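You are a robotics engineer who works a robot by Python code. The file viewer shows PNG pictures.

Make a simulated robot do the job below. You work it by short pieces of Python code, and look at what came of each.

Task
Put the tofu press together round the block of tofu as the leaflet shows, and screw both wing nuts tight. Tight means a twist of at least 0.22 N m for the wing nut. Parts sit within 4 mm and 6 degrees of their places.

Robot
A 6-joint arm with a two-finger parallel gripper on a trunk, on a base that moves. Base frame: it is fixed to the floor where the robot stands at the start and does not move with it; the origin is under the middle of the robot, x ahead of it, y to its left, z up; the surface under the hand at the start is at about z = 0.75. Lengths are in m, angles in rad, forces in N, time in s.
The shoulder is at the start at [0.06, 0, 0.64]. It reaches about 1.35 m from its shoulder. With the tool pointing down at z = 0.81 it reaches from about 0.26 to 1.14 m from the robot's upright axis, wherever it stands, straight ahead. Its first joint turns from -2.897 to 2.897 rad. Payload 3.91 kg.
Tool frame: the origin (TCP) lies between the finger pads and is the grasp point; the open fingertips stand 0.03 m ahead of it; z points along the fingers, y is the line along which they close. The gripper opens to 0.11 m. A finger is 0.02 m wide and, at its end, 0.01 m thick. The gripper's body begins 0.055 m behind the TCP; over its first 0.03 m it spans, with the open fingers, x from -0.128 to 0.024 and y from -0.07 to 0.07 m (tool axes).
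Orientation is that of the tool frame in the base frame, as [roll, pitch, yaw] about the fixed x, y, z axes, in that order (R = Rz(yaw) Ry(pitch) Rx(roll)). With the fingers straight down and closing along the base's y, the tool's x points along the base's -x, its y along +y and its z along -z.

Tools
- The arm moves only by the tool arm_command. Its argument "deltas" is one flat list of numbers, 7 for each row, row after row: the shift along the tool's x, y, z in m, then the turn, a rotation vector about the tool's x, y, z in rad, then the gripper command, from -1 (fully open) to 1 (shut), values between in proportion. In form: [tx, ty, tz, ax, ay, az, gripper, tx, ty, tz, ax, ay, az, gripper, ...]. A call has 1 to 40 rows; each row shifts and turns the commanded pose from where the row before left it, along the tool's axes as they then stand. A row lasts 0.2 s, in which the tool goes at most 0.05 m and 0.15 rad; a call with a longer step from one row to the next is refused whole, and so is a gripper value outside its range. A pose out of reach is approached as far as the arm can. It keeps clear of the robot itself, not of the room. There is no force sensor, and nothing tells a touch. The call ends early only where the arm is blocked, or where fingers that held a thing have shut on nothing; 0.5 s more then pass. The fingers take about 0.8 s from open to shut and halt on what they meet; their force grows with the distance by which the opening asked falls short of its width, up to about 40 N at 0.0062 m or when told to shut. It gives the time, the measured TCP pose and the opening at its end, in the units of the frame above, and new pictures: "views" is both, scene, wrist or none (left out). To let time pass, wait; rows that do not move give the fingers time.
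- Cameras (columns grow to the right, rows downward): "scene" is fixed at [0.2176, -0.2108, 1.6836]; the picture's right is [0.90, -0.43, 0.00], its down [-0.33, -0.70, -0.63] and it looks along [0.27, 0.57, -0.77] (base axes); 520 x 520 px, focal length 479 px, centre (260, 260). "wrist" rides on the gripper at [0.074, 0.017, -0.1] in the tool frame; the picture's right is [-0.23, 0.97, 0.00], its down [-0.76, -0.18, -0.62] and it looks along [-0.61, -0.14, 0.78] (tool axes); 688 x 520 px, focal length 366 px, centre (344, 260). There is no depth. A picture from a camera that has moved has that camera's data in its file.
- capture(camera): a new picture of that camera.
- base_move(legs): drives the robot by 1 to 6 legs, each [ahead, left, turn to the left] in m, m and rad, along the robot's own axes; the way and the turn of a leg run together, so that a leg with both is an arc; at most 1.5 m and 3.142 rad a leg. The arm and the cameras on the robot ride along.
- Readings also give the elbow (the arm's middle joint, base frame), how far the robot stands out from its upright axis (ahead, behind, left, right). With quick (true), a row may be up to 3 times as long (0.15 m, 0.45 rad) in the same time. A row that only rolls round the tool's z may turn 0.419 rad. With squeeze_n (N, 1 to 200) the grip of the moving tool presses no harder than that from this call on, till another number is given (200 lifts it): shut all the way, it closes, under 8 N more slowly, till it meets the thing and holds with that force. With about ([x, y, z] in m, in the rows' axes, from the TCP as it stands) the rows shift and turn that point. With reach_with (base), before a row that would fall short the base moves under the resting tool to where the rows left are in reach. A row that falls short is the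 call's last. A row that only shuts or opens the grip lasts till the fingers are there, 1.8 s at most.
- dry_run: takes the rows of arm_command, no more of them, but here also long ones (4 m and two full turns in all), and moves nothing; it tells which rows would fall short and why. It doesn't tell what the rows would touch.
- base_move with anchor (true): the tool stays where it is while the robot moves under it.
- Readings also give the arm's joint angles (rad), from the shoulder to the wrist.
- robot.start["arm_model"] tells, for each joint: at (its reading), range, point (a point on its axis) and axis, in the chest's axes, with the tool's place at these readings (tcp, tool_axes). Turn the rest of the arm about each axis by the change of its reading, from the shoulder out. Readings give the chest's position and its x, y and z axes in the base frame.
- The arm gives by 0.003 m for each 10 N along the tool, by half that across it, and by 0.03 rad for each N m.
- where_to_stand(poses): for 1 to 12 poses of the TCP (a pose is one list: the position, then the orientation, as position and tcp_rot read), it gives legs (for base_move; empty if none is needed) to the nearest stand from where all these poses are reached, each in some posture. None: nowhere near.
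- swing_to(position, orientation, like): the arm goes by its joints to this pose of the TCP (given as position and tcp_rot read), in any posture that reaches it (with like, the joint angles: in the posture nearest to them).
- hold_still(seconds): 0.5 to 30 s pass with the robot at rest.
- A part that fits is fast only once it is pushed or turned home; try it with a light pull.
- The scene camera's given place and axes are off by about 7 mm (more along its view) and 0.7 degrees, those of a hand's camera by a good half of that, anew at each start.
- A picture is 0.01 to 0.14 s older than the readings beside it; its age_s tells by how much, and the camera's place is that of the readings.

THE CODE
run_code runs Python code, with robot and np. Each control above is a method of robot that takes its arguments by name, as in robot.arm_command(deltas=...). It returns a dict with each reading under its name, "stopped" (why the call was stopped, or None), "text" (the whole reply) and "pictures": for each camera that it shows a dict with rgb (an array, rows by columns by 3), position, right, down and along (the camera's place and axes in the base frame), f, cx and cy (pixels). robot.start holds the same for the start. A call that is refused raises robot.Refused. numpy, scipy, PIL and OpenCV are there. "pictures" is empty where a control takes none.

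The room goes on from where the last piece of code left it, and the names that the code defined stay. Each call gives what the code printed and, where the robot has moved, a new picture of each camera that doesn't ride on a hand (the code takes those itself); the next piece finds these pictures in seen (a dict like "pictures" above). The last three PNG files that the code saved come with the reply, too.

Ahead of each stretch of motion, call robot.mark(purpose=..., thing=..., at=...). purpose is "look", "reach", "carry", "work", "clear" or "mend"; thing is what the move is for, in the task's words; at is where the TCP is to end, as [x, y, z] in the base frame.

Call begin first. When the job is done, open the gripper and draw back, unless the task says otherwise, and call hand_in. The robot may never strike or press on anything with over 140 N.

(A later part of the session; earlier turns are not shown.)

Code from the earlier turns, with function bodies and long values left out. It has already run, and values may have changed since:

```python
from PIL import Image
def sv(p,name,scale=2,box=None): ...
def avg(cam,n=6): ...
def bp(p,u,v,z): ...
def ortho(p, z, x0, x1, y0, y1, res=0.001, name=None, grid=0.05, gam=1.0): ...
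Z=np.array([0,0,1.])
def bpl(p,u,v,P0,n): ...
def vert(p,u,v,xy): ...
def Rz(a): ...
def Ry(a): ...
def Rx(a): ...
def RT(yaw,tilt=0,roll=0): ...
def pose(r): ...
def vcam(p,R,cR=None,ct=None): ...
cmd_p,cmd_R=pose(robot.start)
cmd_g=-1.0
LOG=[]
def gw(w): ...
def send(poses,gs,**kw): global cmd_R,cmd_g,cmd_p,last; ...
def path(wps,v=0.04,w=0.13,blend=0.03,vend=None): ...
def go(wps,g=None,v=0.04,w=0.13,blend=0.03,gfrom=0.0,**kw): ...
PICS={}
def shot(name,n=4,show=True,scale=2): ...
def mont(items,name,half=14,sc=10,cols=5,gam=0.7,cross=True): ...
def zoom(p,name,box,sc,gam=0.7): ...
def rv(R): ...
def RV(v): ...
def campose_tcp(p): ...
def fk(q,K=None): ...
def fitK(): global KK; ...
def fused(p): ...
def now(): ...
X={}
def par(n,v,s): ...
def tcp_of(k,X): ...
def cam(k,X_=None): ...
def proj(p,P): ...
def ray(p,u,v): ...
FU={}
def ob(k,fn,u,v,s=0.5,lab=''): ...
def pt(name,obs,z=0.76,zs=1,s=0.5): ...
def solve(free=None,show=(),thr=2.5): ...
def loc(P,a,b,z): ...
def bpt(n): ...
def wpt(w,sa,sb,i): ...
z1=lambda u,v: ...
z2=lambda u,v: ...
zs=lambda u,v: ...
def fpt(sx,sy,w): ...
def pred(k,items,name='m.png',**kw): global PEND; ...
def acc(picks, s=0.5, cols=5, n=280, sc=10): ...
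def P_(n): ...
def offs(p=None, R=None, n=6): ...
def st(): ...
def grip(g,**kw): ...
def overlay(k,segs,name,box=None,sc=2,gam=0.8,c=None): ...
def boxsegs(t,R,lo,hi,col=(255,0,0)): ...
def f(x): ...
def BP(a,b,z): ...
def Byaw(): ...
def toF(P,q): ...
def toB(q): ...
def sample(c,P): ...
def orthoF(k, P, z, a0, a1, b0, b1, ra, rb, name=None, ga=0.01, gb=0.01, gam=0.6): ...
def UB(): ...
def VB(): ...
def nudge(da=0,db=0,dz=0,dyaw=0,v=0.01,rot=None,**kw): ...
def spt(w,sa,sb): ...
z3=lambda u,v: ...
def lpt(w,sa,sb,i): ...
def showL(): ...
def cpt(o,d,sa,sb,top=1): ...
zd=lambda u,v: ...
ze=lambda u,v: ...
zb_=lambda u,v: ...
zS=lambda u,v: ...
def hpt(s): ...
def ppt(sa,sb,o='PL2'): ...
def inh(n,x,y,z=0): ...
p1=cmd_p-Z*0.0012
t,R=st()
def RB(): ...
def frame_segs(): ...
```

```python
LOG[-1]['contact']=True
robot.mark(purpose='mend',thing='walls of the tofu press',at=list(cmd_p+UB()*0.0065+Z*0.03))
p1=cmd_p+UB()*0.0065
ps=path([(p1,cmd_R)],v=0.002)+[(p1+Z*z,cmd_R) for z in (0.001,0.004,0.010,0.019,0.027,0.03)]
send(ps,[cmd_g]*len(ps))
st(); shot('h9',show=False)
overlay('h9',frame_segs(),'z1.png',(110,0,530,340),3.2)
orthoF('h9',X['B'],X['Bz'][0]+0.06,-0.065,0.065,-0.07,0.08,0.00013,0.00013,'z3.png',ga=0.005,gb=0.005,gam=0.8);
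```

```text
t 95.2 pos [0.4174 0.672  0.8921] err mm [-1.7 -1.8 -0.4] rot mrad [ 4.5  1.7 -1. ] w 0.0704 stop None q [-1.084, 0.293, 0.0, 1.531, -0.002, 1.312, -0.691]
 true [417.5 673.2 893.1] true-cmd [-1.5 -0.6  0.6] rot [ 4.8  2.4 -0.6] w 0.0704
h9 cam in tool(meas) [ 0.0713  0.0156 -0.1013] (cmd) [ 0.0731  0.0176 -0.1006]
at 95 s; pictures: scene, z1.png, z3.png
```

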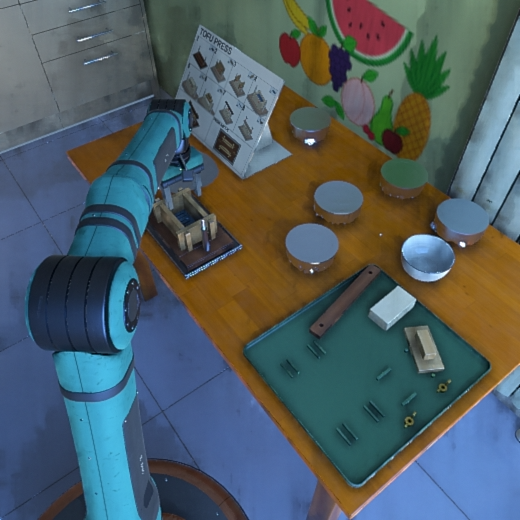

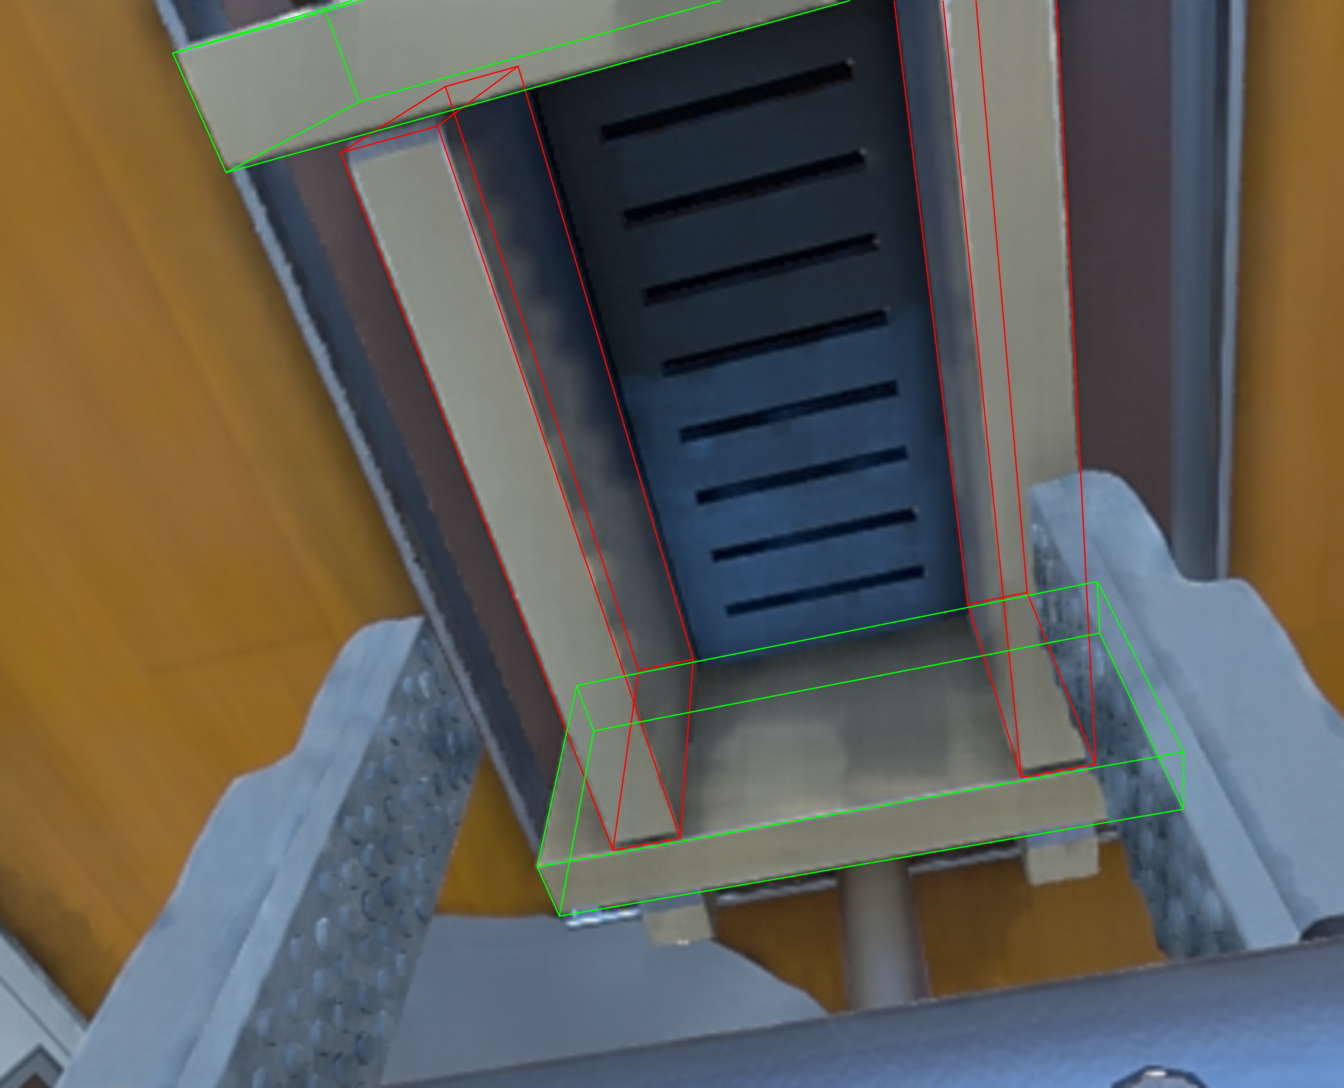

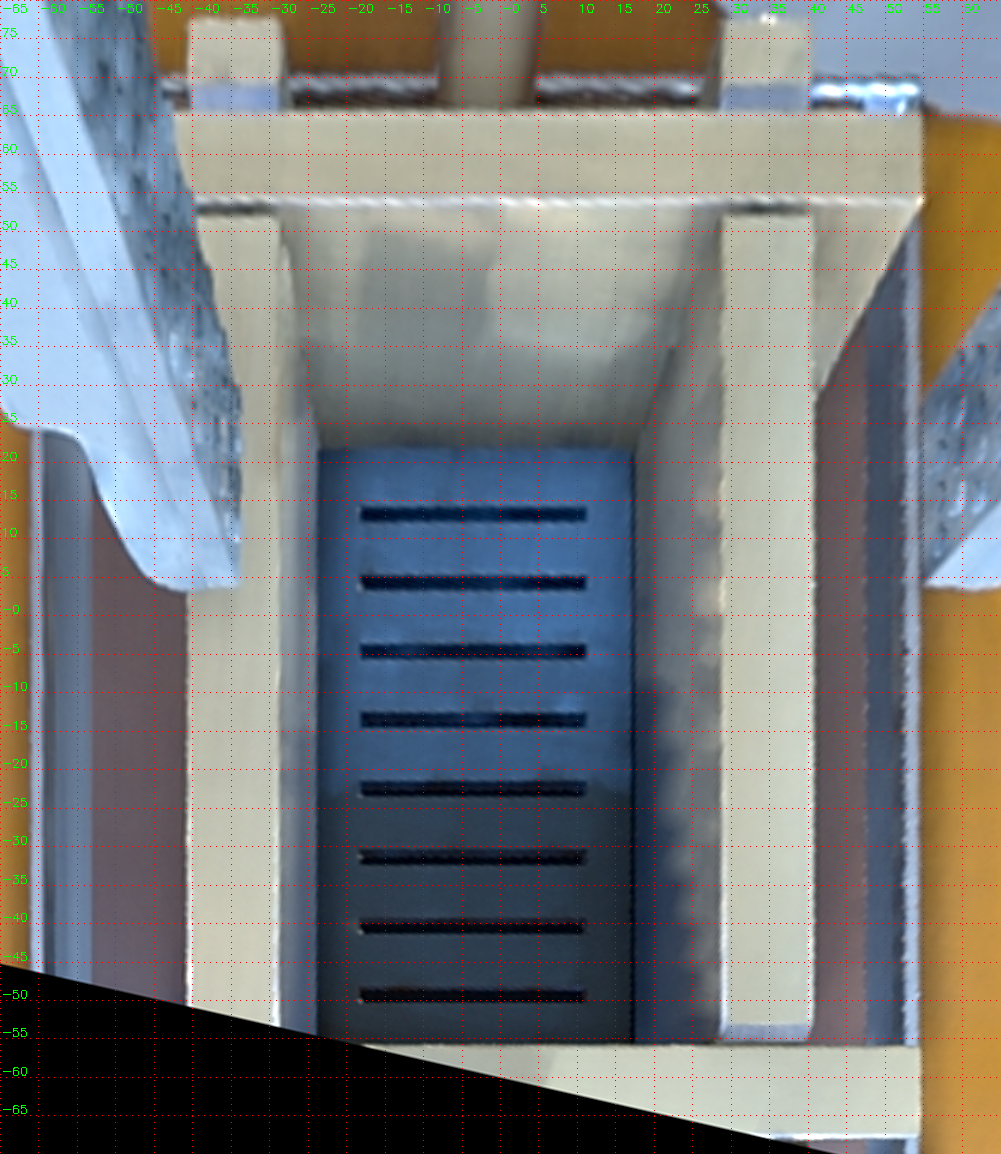

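```python
TF=X['TF'].copy(); tgt=np.array([TF[0],TF[1],X['fl'][0]+X['Td'][2]-0.011+0.0305]); Rw=RT(90+np.degrees(TF[2])); print(tgt)
robot.mark(purpose='reach',thing='block of tofu',at=list(tgt))
dP=np.array([-0.0012,-0.0008,0.0003])
go([(cmd_p+[0,0,0.045],cmd_R),(BP(0.10,-0.15,0.94),RT(75)),(tgt-dP+[0,0,0.085],Rw),(tgt-dP+[0,0,0.025],Rw)],g=gw(0.072),v=0.042,blend=0.025)
st(); shot('i1',scale=1.5)
orthoF('i1',X['TF'],X['fl'][0]+X['Td'][2]-0.002,-0.045,0.045,-0.065,0.065,0.00013,0.00013,'z3.png',ga=0.005,gb=0.005,gam=1.2)
print(toF(X['TF'],cam('i1')['position']))
```

```text
[0.7541 0.2249 0.8038]
t 99.3 pos [0.7541 0.2245 0.8278] err mm [-1.2 -1.2 -0.7] rot mrad [5.1 2.5 3.2] w 0.0704 stop None q [-0.311, 0.267, 0.0, 1.689, 0.005, 1.182, 0.031]
 true [754.9 224.2 827.9] true-cmd [-0.4 -1.5 -0.6] rot [4.9 1.7 3. ] w 0.0704
i1 cam in tool(meas) [ 0.0717  0.0161 -0.0989] (cmd) [ 0.0731  0.0145 -0.0984]
[-0.0151 -0.0661  0.9232]
at 99 s; pictures: scene, i1.png, z3.png
```

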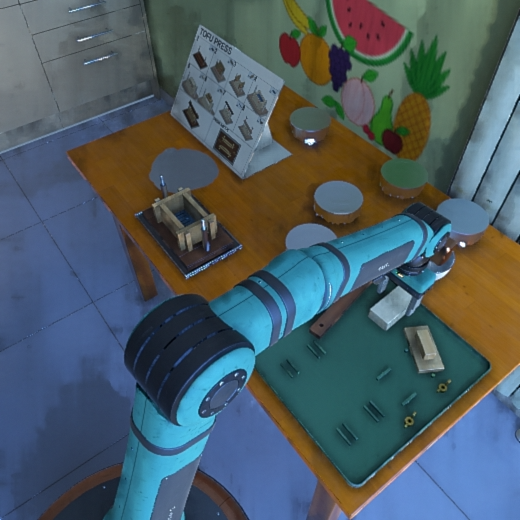

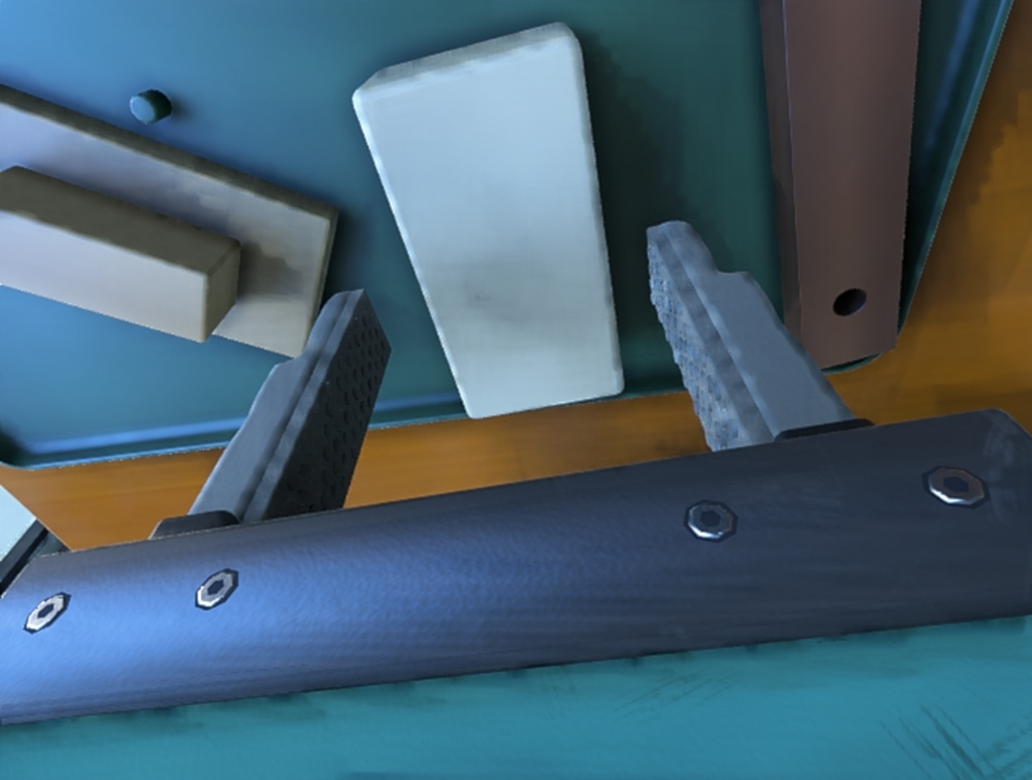

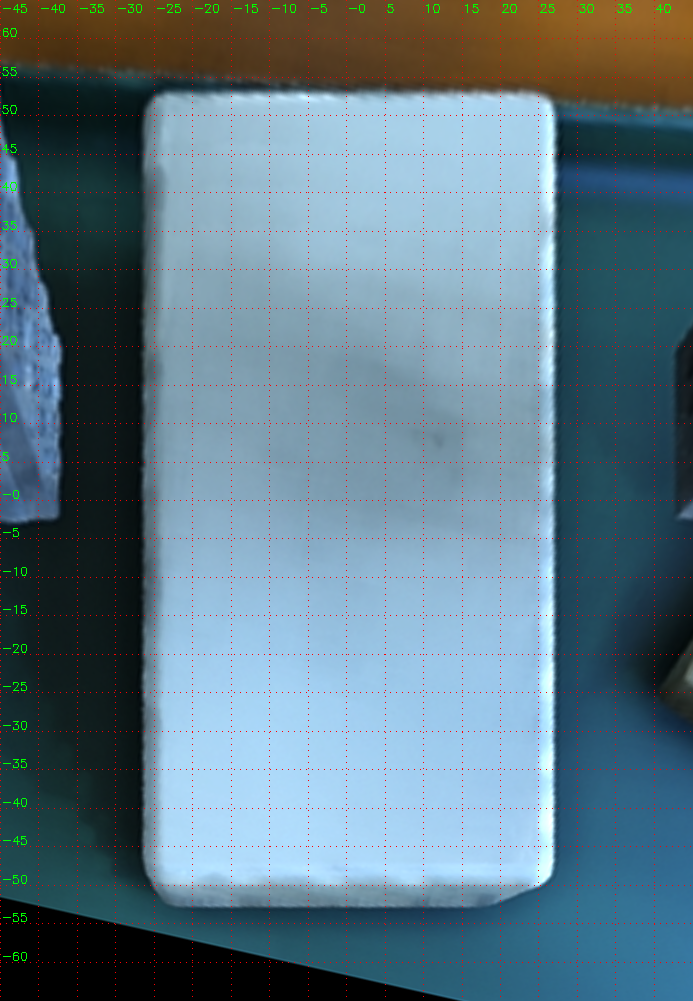

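```python
ob('i1',hpt(1),850/1.5,302/1.5,0.7,'hole2'); ob('i1',P_('peg')[1],145/1.5,108/1.5,0.7,'peg')
ob('i1',cpt('FO','Fh',-1,1),206/1.5,278/1.5,0.8,'Fh'); ob('i1',cpt('FO','Fh',1,1),203/1.5,344/1.5,0.8,'Fh'); ob('i1',cpt('FO','Fd',-1,1),331/1.5,219/1.5,0.8,'Fd')
go([(cmd_p-Z*0.0238,cmd_R)],v=0.015,g=gw(0.064))
grip(1,squeeze_n=6); G=st()
robot.mark(purpose='carry',thing='block of tofu',at=list(BP(0,0,0.867)))
go([(cmd_p+[0,0,0.05],cmd_R)],v=0.02)
shot('i2',scale=1.5);
```

```text
t 101.2 pos [0.7553 0.2249 0.8032] err mm [-0.  -0.8 -1.5] rot mrad [2.6 3.9 3.2] w 0.0643 stop None q [-0.312, 0.281, 0.0, 1.716, 0.003, 1.143, 0.031]
t 102.9 pos [0.7551 0.2251 0.8035] err mm [-0.2 -0.6 -1.2] rot mrad [2.8 7.  2.2] w 0.0527 stop None q [-0.311, 0.281, 0.0, 1.716, 0.005, 1.145, 0.031]
 true [755.  224.4 804.4] true-cmd [-0.3 -1.3 -0.3] rot [3.8 5.7 2.7] w 0.0527
t 104.4 pos [0.7538 0.224  0.8535] err mm [-1.5 -1.7 -1.2] rot mrad [2.8 7.  2.2] w 0.0527 stop None q [-0.312, 0.257, 0.0, 1.655, 0.005, 1.23, 0.031]
i2 cam in tool(meas) [ 0.0718  0.0183 -0.1001] (cmd) [ 0.0732  0.0164 -0.0994]
at 104 s; pictures: scene, i2.png
```

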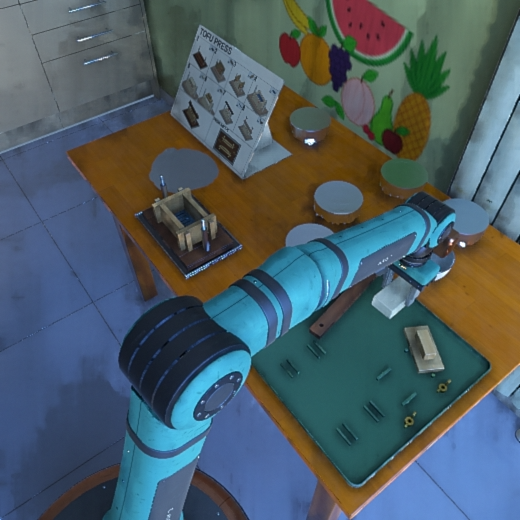

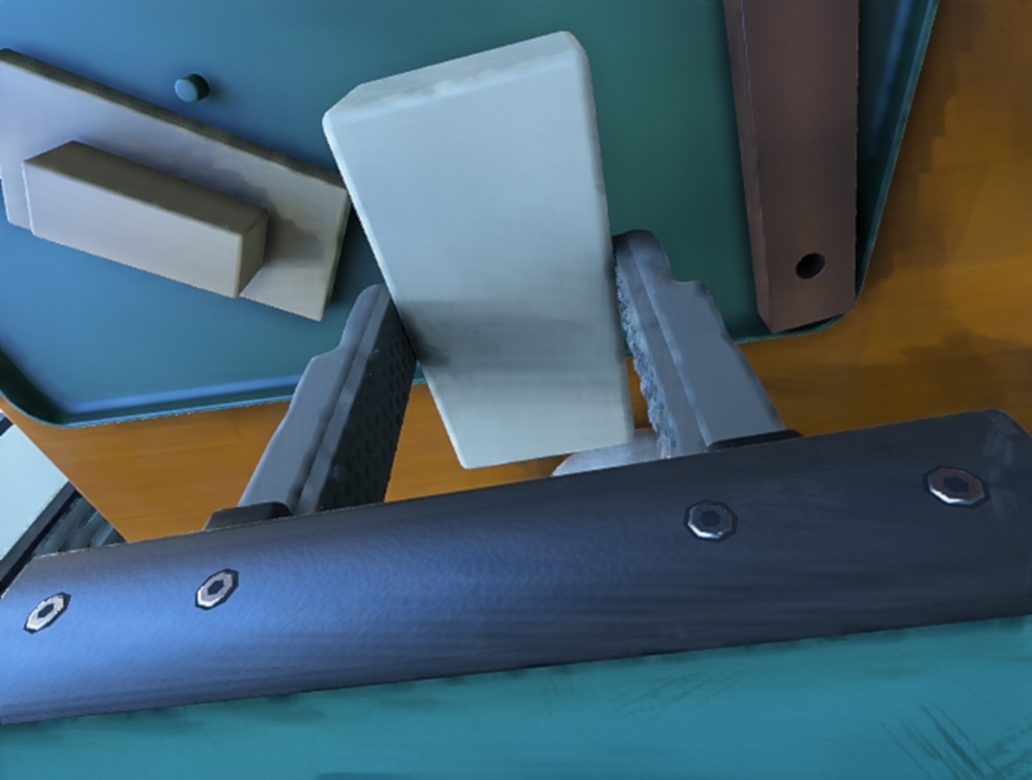

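```python
for d,sa,sb,uv in [('Fh',-1,-1,(22,162)),('Fh',1,-1,(32,236)),('Fh',-1,1,(243,237)),('Fh',1,1,(237,299)),('Fd',1,1,(321,322)),('Fd',1,-1,(7,223))]: ob('i2',cpt('FO',d,sa,sb),uv[0]/1.5,uv[1]/1.5,0.8,d)
ob('i2',hpt(1),810.5/1.5,266/1.5,0.7,'hole2'); ob('i2',P_('peg')[1],186.5/1.5,89/1.5,0.7,'peg')
tgt=BP(0.0,-0.001,0.889); Rw=RV([-0.002,-0.003,0.0])@RT(90+Byaw()); dP=np.array([-0.0012,-0.0011,0.0008])
go([(cmd_p+[0,0,0.04],cmd_R),(BP(0.07,-0.15,0.955),RT(80)),(np.r_[tgt[:2]-dP[:2],0.955],Rw),(tgt-dP,Rw)],v=0.03,w=0.1,blend=0.025)
t,R=st(); shot('i3',scale=1.5)
print(toB(t+R@np.array([0,0,0.051]))*1e3, rv(R@RT(90+Byaw()).T)*1e3)
Image.fromarray(np.hstack([orthoF('i3',X['B'],z,-0.05,0.05,-0.07,0.08,0.00015,0.00015,None,ga=0.005,gb=0.005,gam=1) for z in (X['Bz'][0]+0.06,t[2]-0.0205)])).save('z1.png')
```

```text
t 109.9 pos [0.4118 0.6701 0.8896] err mm [-0.8 -1.9  1.4] rot mrad [-1.1  3.   3. ] w 0.0527 stop None q [-1.089, 0.286, 0.0, 1.548, -0.002, 1.306, -0.688]
 true [411.4 670.  889.5] true-cmd [-1.2 -1.9  1.3] rot [0.8 3.1 2.9] w 0.0527
i3 cam in tool(meas) [ 0.0737  0.0175 -0.0995] (cmd) [ 0.0754  0.0182 -0.101 ]
[ -0.1908  -1.8806 838.5178] [-1.1632  0.1216  2.8542]
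at 110 s; pictures: scene, i3.png, z1.png
```

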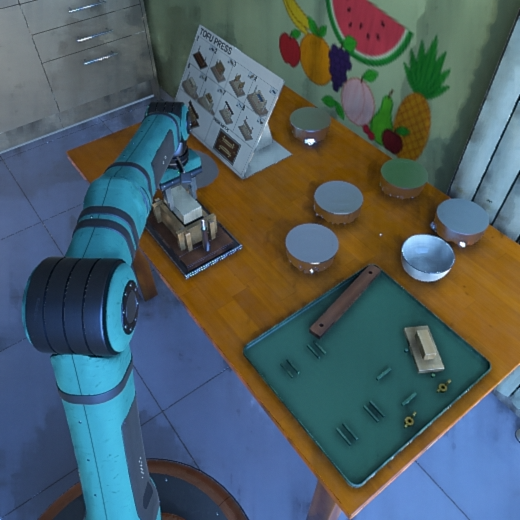

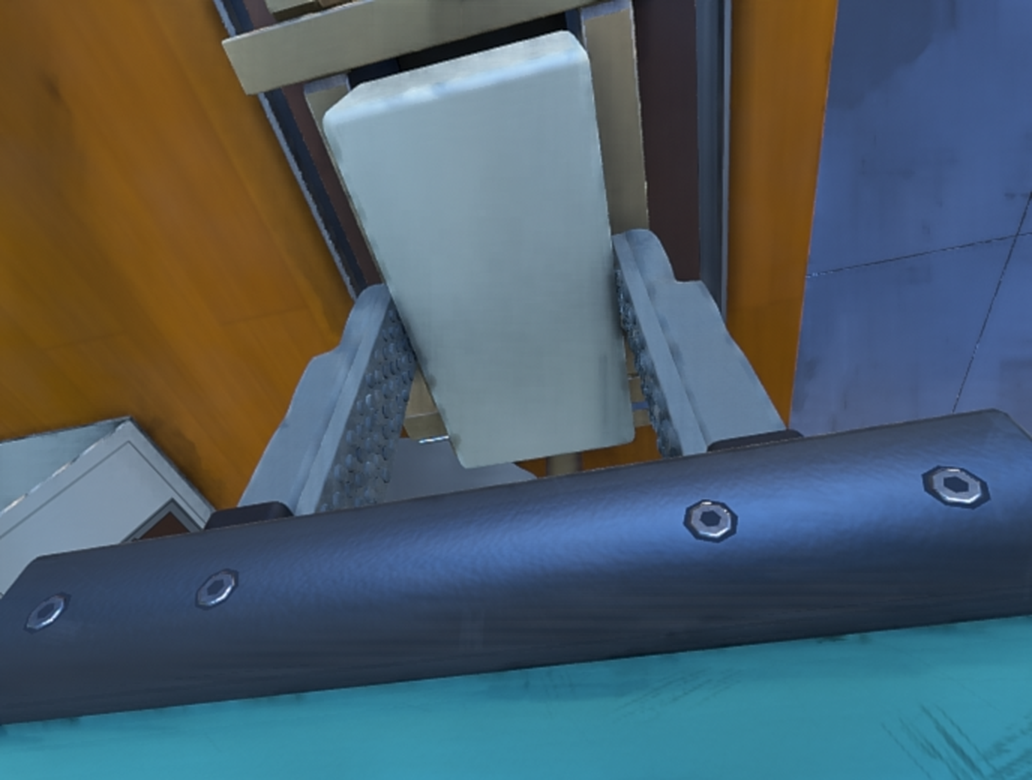

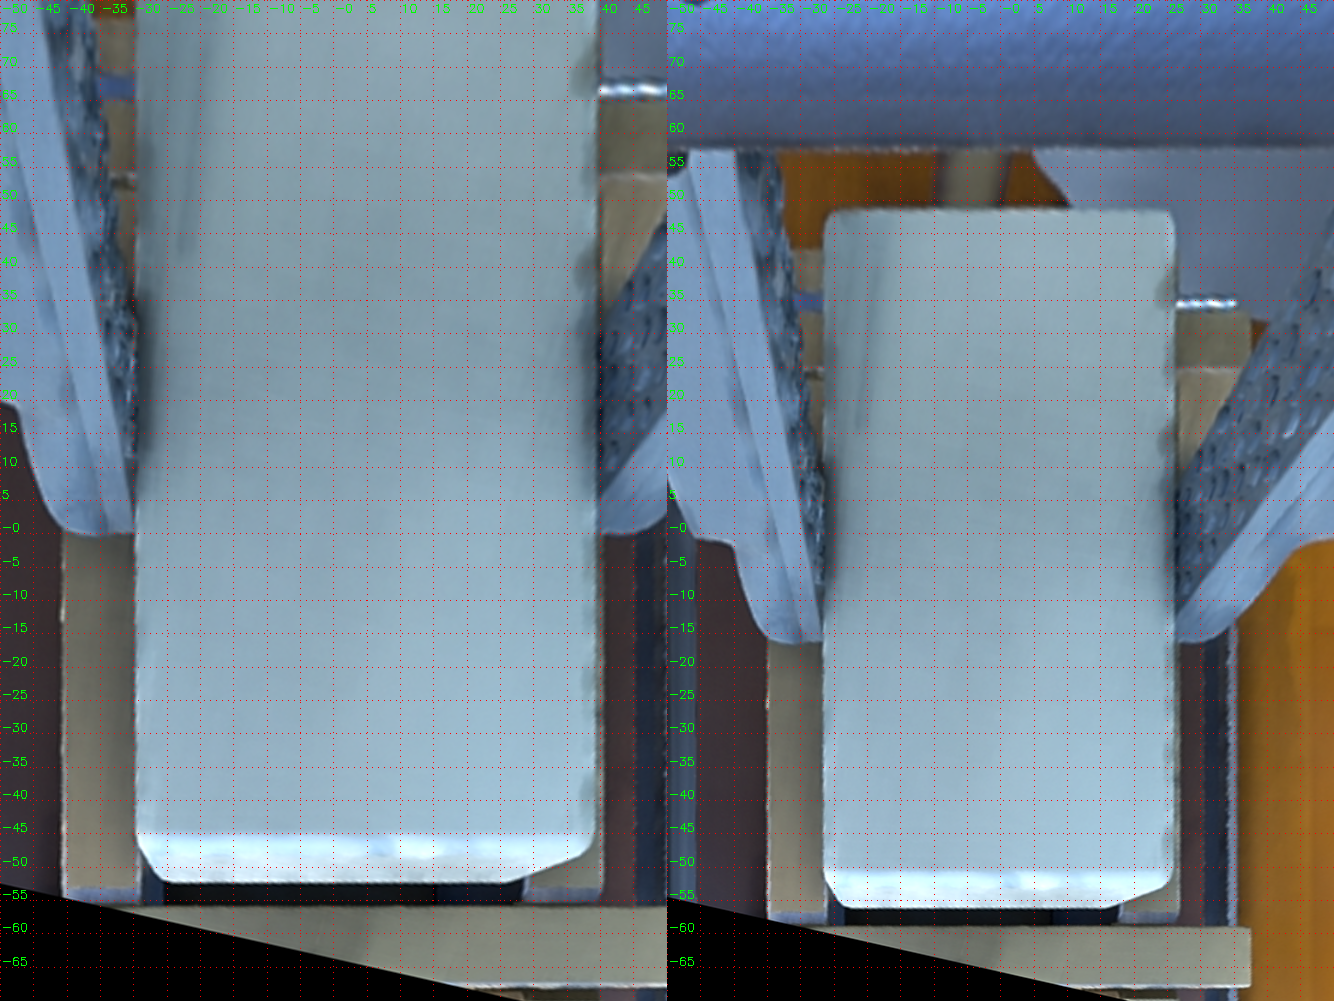

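```python
p1=cmd_p+(VB()*1.0-Z*3)/1e3
go([(p1,cmd_R),(p1-Z*0.020,cmd_R)],v=0.008,blend=0.002)
t,R=st()
if t[2]>0.8655 and (t-cmd_p)[2]<0.0022:
    grip(gw(0.062)); st()
shot('i4',show=False)
overlay('i4',frame_segs(),'z1.png',(90,0,530,340),3)
orthoF('i4',X['B'],X['Bz'][0]+0.006+0.030,-0.05,0.05,-0.07,0.07,0.00015,0.00015,'z2.png',ga=0.005,gb=0.005,gam=1);
```

```text
t 111.4 pos [0.4107 0.6725 0.8679] err mm [-1.7 -0.4  2.7] rot mrad [-1.1  3.   3. ] w 0.0527 stop None q [-1.089, 0.297, 0.0, 1.574, -0.002, 1.269, -0.686]
 true [411.6 671.9 867.3] true-cmd [-0.9 -1.1  2.1] rot [0.4 3.  2.1] w 0.0527
t 111.9 pos [0.4116 0.6718 0.8668] err mm [-0.8 -1.1  1.6] rot mrad [-1.5  4.9  3. ] w 0.0622 stop None q [-1.089, 0.295, 0.0, 1.574, 0.0, 1.269, -0.688]
 true [411.6 671.5 867.8] true-cmd [-0.9 -1.5  2.6] rot [1.1 4.5 2.7] w 0.0622
i4 cam in tool(meas) [ 0.0743  0.0173 -0.1003] (cmd) [ 0.0752  0.0176 -0.1021]
at 112 s; pictures: scene, z1.png, z2.png
```

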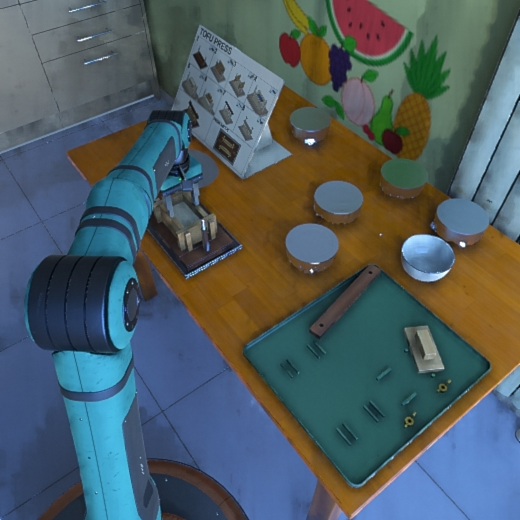

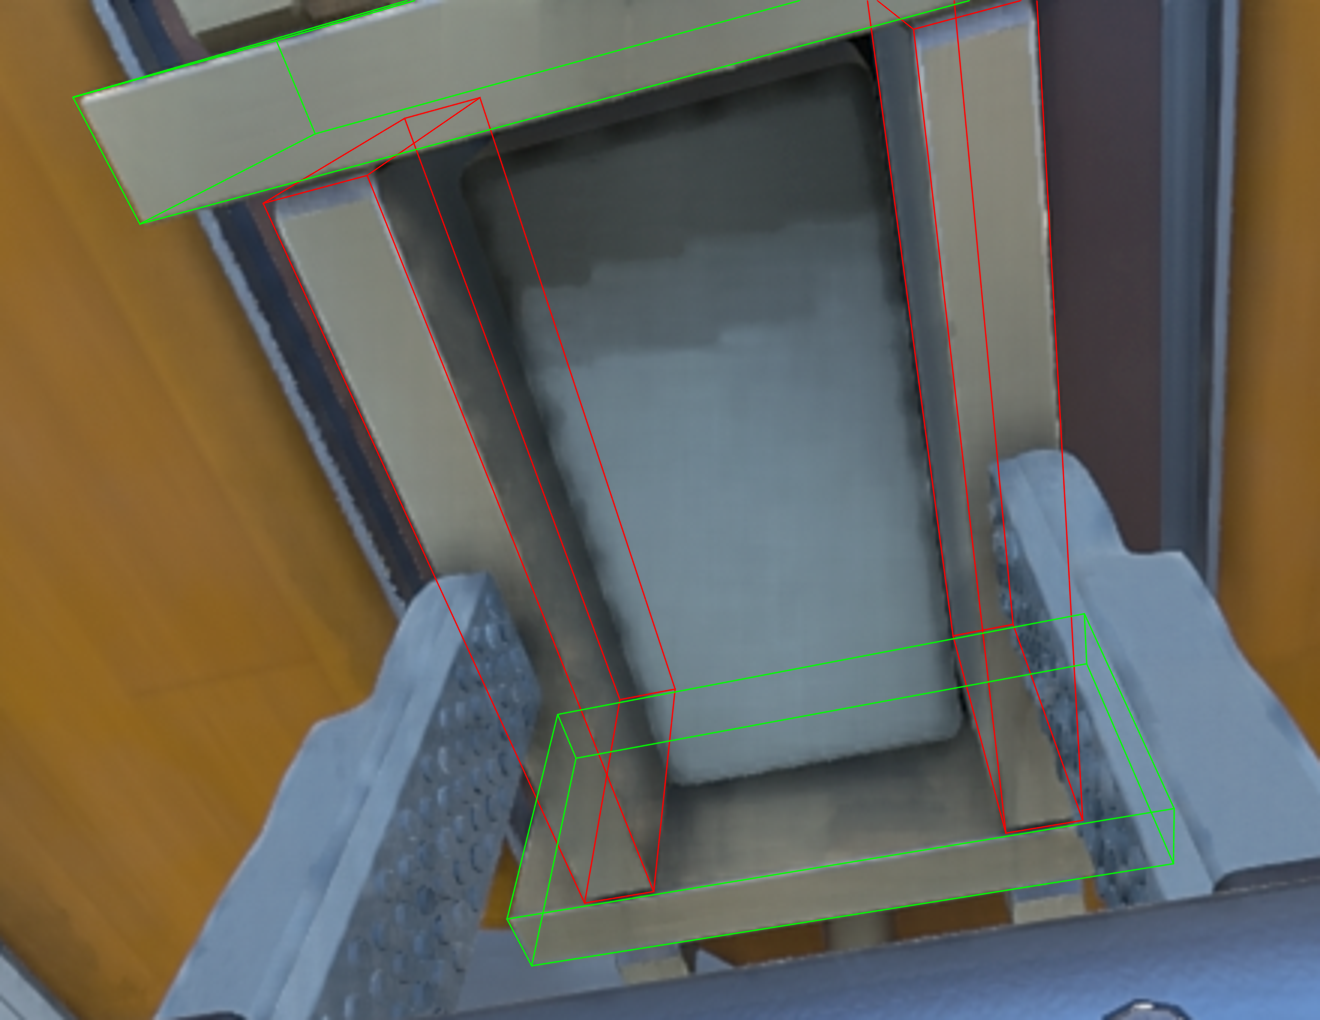

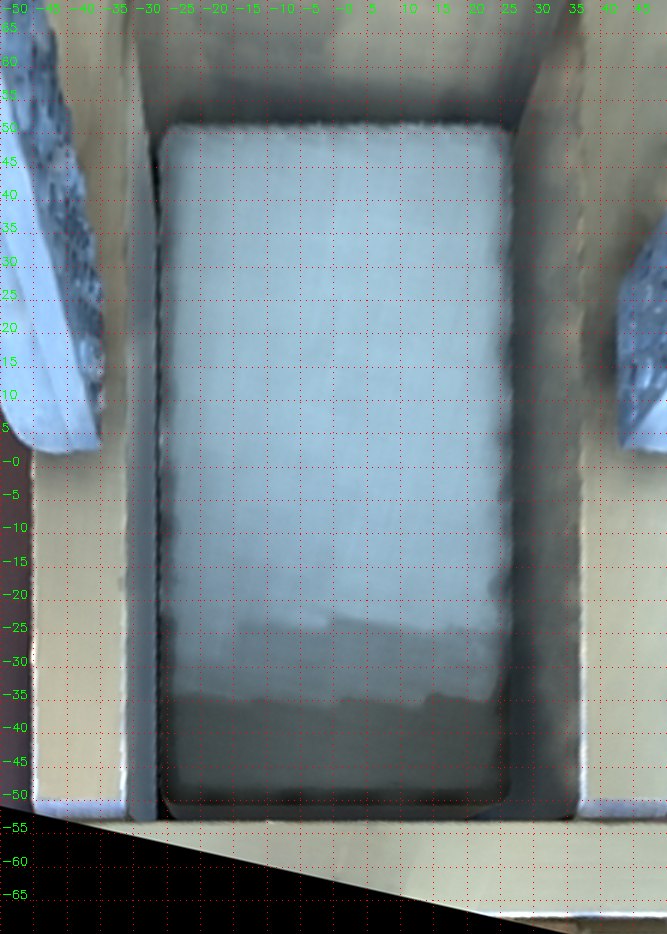

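```python
fitK(); FU.clear(); [cam(k) for k in PICS]
solve(show=['wt','B','Bz','fl','FO','Fd','Fh','BR','Rd','F','n1','n2'])
FO=X['FO'].copy(); tgt=np.array([FO[0],FO[1],0.806]); Rw=RT(90+np.degrees(FO[2]))
robot.mark(purpose='reach',thing='follower of the tofu press',at=list(tgt))
dP=np.array([-0.0008,-0.0012,-0.0004])
go([(cmd_p+[0,0,0.075],cmd_R),(BP(0.10,-0.15,0.94),RT(92)),(tgt-dP+[0,0,0.085],Rw),(tgt-dP+[0,0,0.028],Rw)],g=gw(0.045),gfrom=0.4,v=0.042,blend=0.025,squeeze_n=200)
st(); shot('j1',scale=1.5)
pred('j1',[('%s%d%d'%a,cpt('FO',*a)) for a in [(d,sa,sb) for d in ('Fd','Fh') for sb in (-1,1) for sa in (1,-1)]]+[P_('peg'),P_('peg2')])
```

```text
K [ 0.0607  0.0004  0.6397  0.0498  0.5957 -0.0428  0.5477  0.2056 -0.0004  0.0007  0.0007  0.0008  0.0018 -0.0003] rms 1.0575081671801834
rms 0.56 n 264
wt [1.4 2.5 8.3] +- [0.2 0.6 0.8]
B [411.2 671.9 202.8] +- [0.2 0.2 1.1]
Bz [772.8 847.6 879.7] +- [0.9 1.  0.9]
F [ 9.8 30.5  0.8] +- [0.1 0.9 0.1]
n1 [633.4  -8.4 762.9] +- [0.4 0.2 1.3]
n2 [737.7  19.8 764. ] +- [5.3 1.4 8.2]
fl [753.7] +- [0.9]
FO [ 759.1  111.9 -331.3] +- [0.3 0.3 2.4]
Fd [27.5 53.4 11. ] +- [0.2 0.2 0.4]
Fh [11.6 29.7 35. ] +- [0.1 0.1 0.4]
BR [  675.4   293.6 -1162.2] +- [0.3 0.4 1.8]
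Rd [ 14.9 125.   15.6] +- [0.2 0.3 0.4]
t 116.8 pos [0.7589 0.1111 0.8331] err mm [-1.  -2.  -1.3] rot mrad [ 3.  -0.4  6.1] w 0.045 stop None q [-0.157, 0.23, 0.0, 1.728, 0.003, 1.18, -1.087]
 true [759.4 111.7 833.9] true-cmd [-0.5 -1.4 -0.5] rot [3.3 0.5 4.1] w 0.045
j1 cam in tool(meas) [ 0.0723  0.0167 -0.1005] (cmd) [ 0.0749  0.0165 -0.099 ]
at 117 s; pictures: scene, j1.png, m.png
```

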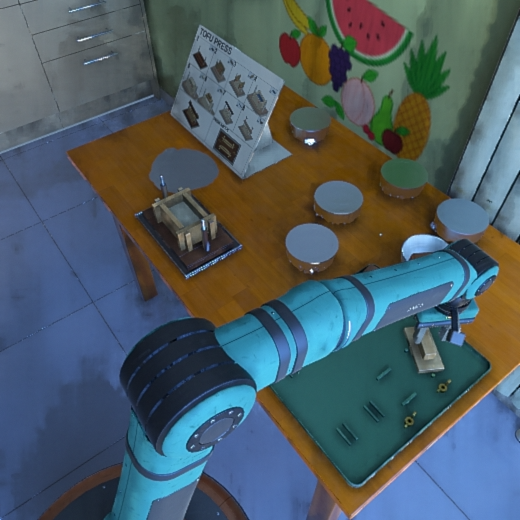

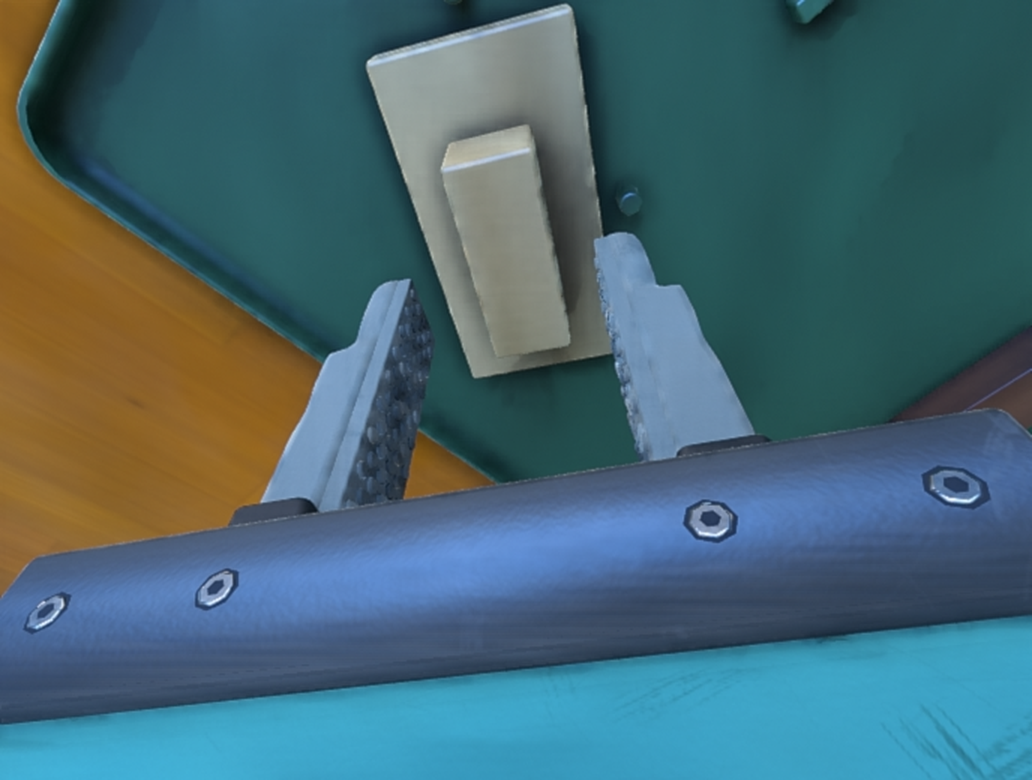

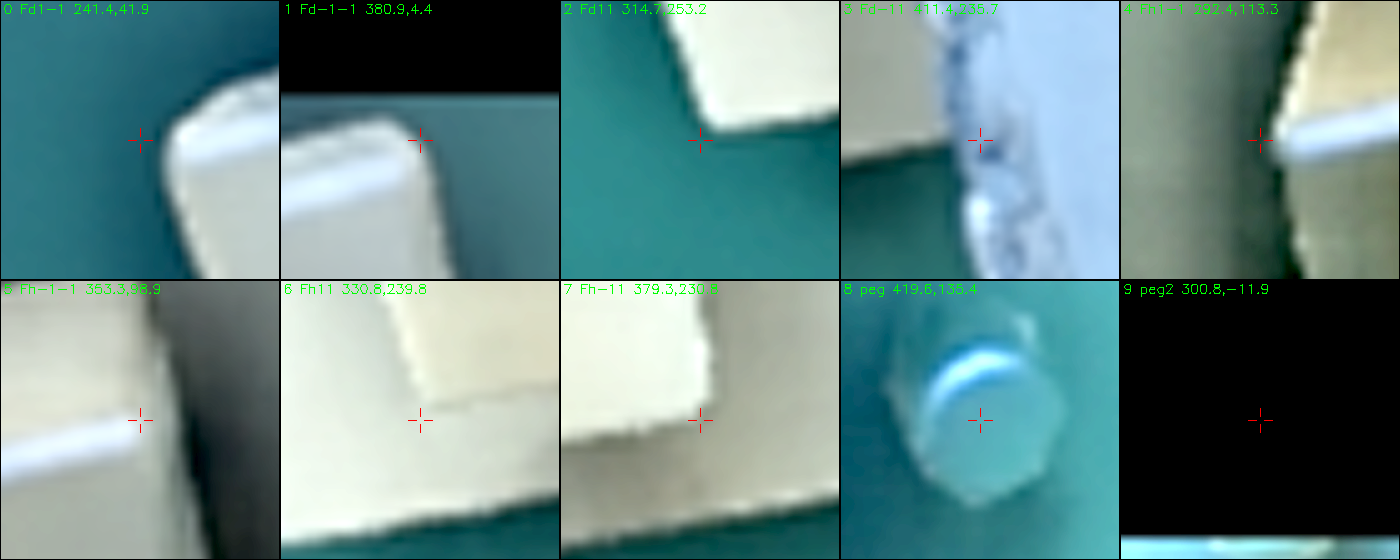

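```python
acc([(160,149),(424,150),(709,134),(1273,140),(156,416),(425,409),(715,417),(992,428)],s=0.7)
solve(show=['fl','FO','Fd','Fh','v_j1'])
go([(cmd_p-Z*0.028,cmd_R)],v=0.018,g=gw(0.036))
grip(1); t,R=st()
hp=R.T@(loc(X['FO'],0,0,X['fl'][0]+X['Fd'][2])-t); print(hp); hp[1]=0; hz=t[2]-X['fl'][0]
robot.mark(purpose='carry',thing='follower of the tofu press',at=list(BP(0,0,0.863)))
tgt=BP(0.0,-0.001+hp[0],0.833+hz+0.005); Rw=RV([-0.001,-0.003,-0.002])@RT(90+Byaw()); dP=np.array([-0.0012,-0.0015,0.0012])
go([(cmd_p+[0,0,0.025],cmd_R),(cmd_p+[0,0,0.09],cmd_R),(BP(0.07,-0.16,0.955),RT(92)),(np.r_[tgt[:2]-dP[:2],0.955],Rw),(tgt-dP,Rw)],v=0.038,blend=0.025)
t,R=st(); shot('j2',scale=1.5)
par('HF',[*hp,0,0,0],[.002,.001,.001,.01,.01,.01])
pred('j2',[('T%d%d'%(sx,sy),inh('HF',lambda X,s=sx:s*X['Fd'][1],lambda X,s=sy:s*X['Fd'][0])) for sx in (1,-1) for sy in (-1,1)])
print(toB(t+R@hp)*1e3, rv(R@RT(90+Byaw()).T)*1e3)
Image.fromarray(np.hstack([orthoF('j2',X['B'],z,-0.05,0.05,-0.07,0.08,0.00015,0.00015,None,ga=0.005,gb=0.005,gam=1) for z in (X['Bz'][0]+0.06,t[2]-hp[2])])).save('z1.png')
```

```text
rms 0.57 n 272
fl [753.7] +- [0.9]
FO [ 759.   111.9 -330.8] +- [0.2 0.2 1.9]
Fd [27.4 53.3 10.9] +- [0.1 0.1 0.4]
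Fh [11.6 29.6 35. ] +- [0.1 0.1 0.4]
v_j1 [ 0.3 -0.3  0.3 -0.1 -0.   0. ] +- [0.2 0.3 0.3 0.7 0.7 0.7]
t 118.0 pos [0.7598 0.1114 0.8065] err mm [-0.1 -1.7  0.1] rot mrad [3.7 1.5 6.1] w 0.0362 stop None q [-0.157, 0.246, 0.0, 1.761, 0.002, 1.133, -1.087]
t 118.5 pos [0.7601 0.1109 0.8063] err mm [ 0.2 -2.2 -0.1] rot mrad [3.7 1.5 6.1] w 0.0232 stop None q [-0.157, 0.246, 0.0, 1.759, 0.003, 1.133, -1.089]
 true [760.4 111.5 806.8] true-cmd [ 0.5 -1.5  0.4] rot [3.  1.4 4.8] w 0.0232
[0.0002 0.0013 0.0421]
t 123.8 pos [0.4115 0.6705 0.8908] err mm [-1.1 -2.1  1. ] rot mrad [-1.3  4.2 -1.1] w 0.0232 stop None q [-1.089, 0.288, 0.0, 1.543, -0.003, 1.307, -0.681]
 true [412.  671.4 890.9] true-cmd [-0.6 -1.3  1. ] rot [ 0.1  2.8 -1.4] w 0.0232
j2 cam in tool(meas) [ 0.0725  0.0162 -0.1003] (cmd) [ 0.0744  0.0174 -0.1014]
[  0.6853  -0.94   848.7766] [-0.9422 -0.2386 -3.4019]
at 124 s; pictures: scene, j2.png, m.png, z1.png
```

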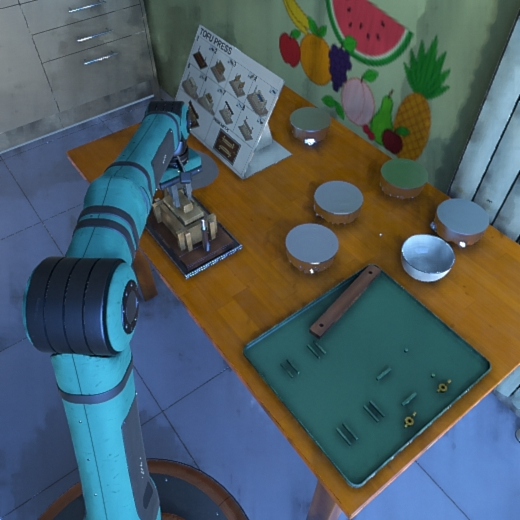

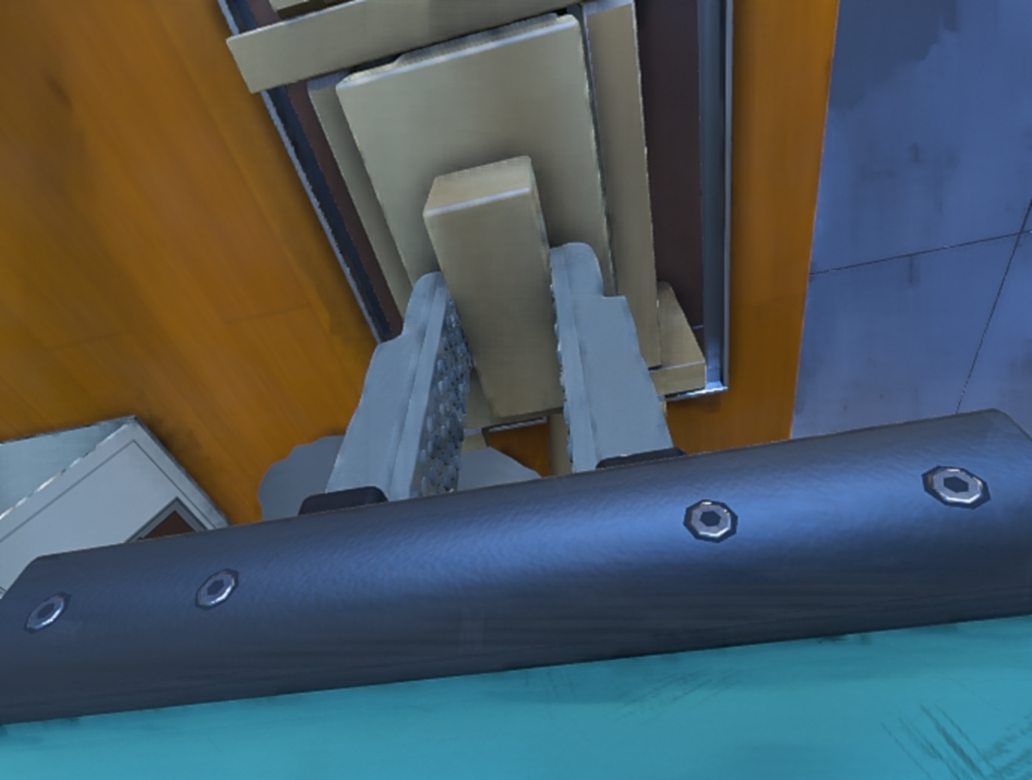

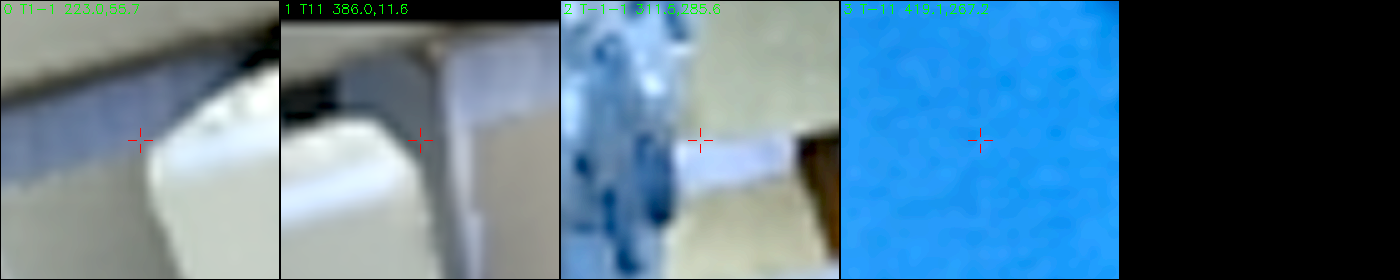

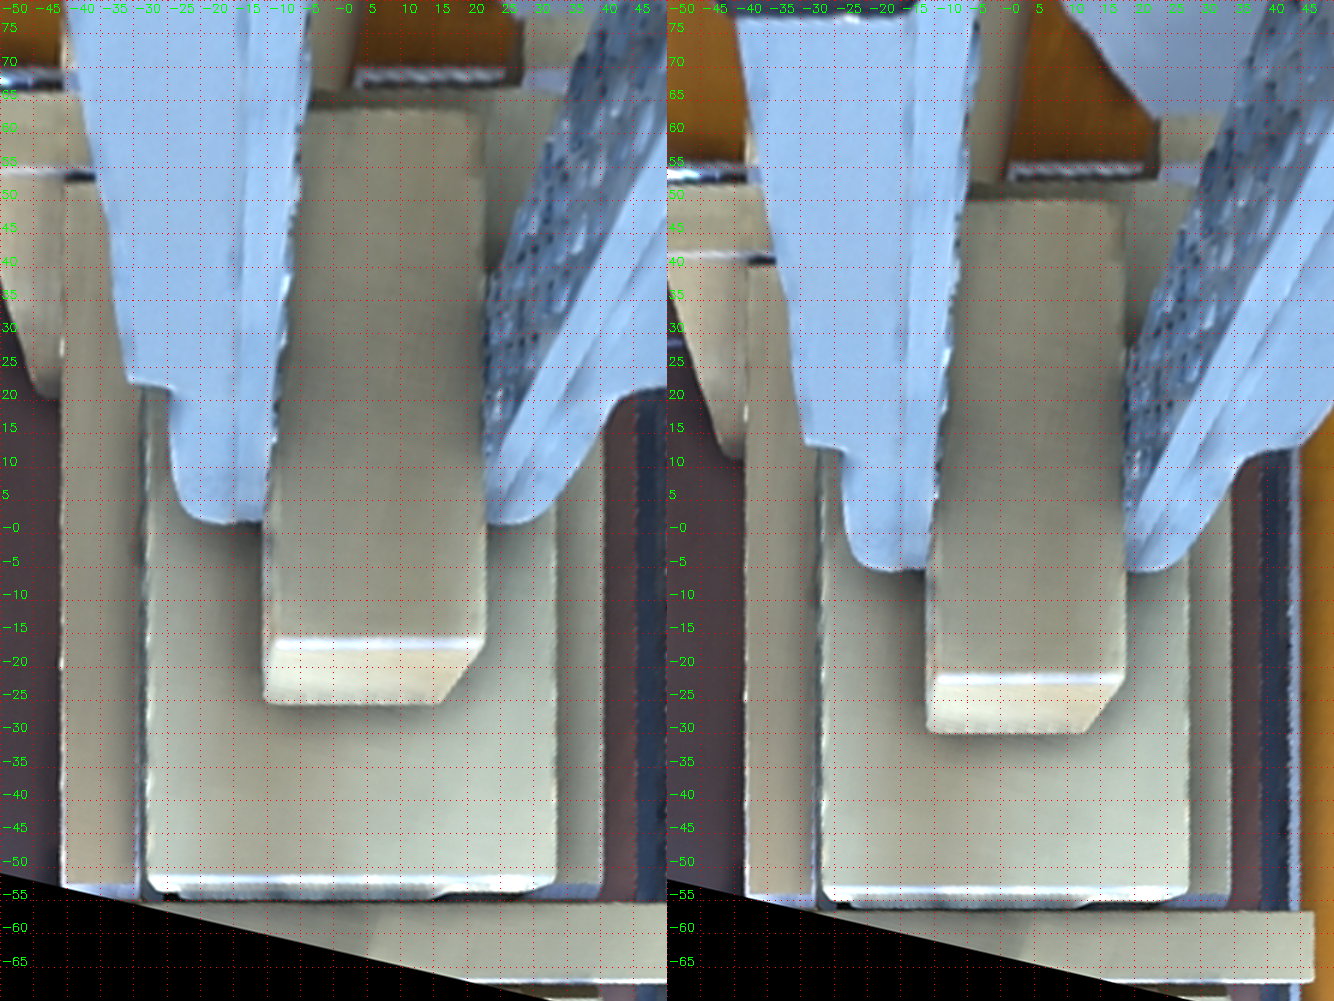

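```python
p1=cmd_p+(-UB()*0.9-Z*2)/1e3
go([(p1,cmd_R),(p1-Z*0.009,cmd_R)],v=0.006,blend=0.001)
t,R=st(); print(toB(t+R@hp)*1e3)
if (t-cmd_p)[2]<0.003:
    go([(cmd_p-Z*0.018,cmd_R)],v=0.007); t,R=st(); print(toB(t+R@hp)*1e3,t[2]-hz)
shot('j3',show=False)
overlay('j3',frame_segs(),'z1.png',(90,0,530,340),3);
```

```text
t 125.0 pos [0.4127 0.6698 0.8803] err mm [ 1.  -2.6  1.5] rot mrad [-1.3  4.2 -1.1] w 0.0232 stop None q [-1.089, 0.29, 0.0, 1.559, -0.003, 1.29, -0.681]
 true [412.1 670.7 880.2] true-cmd [ 0.4 -1.8  1.4] rot [-0.5  2.8 -1.1] w 0.0232
[  0.597   -1.6415 838.1283]
t 126.2 pos [0.4118 0.6695 0.8635] err mm [ 0.1 -2.9  2.7] rot mrad [-0.3  4.4 -1.1] w 0.0232 stop None q [-1.089, 0.295, 0.0, 1.583, 0.0, 1.258, -0.682]
 true [411.7 670.4 863.7] true-cmd [-0.  -2.   2.8] rot [ 2.   3.  -1.3] w 0.0232
[  0.1321  -1.7219 821.5571] 0.8106205432493697
j3 cam in tool(meas) [ 0.0729  0.0168 -0.0998] (cmd) [ 0.0759  0.017  -0.1025]
at 126 s; pictures: scene, z1.png
```

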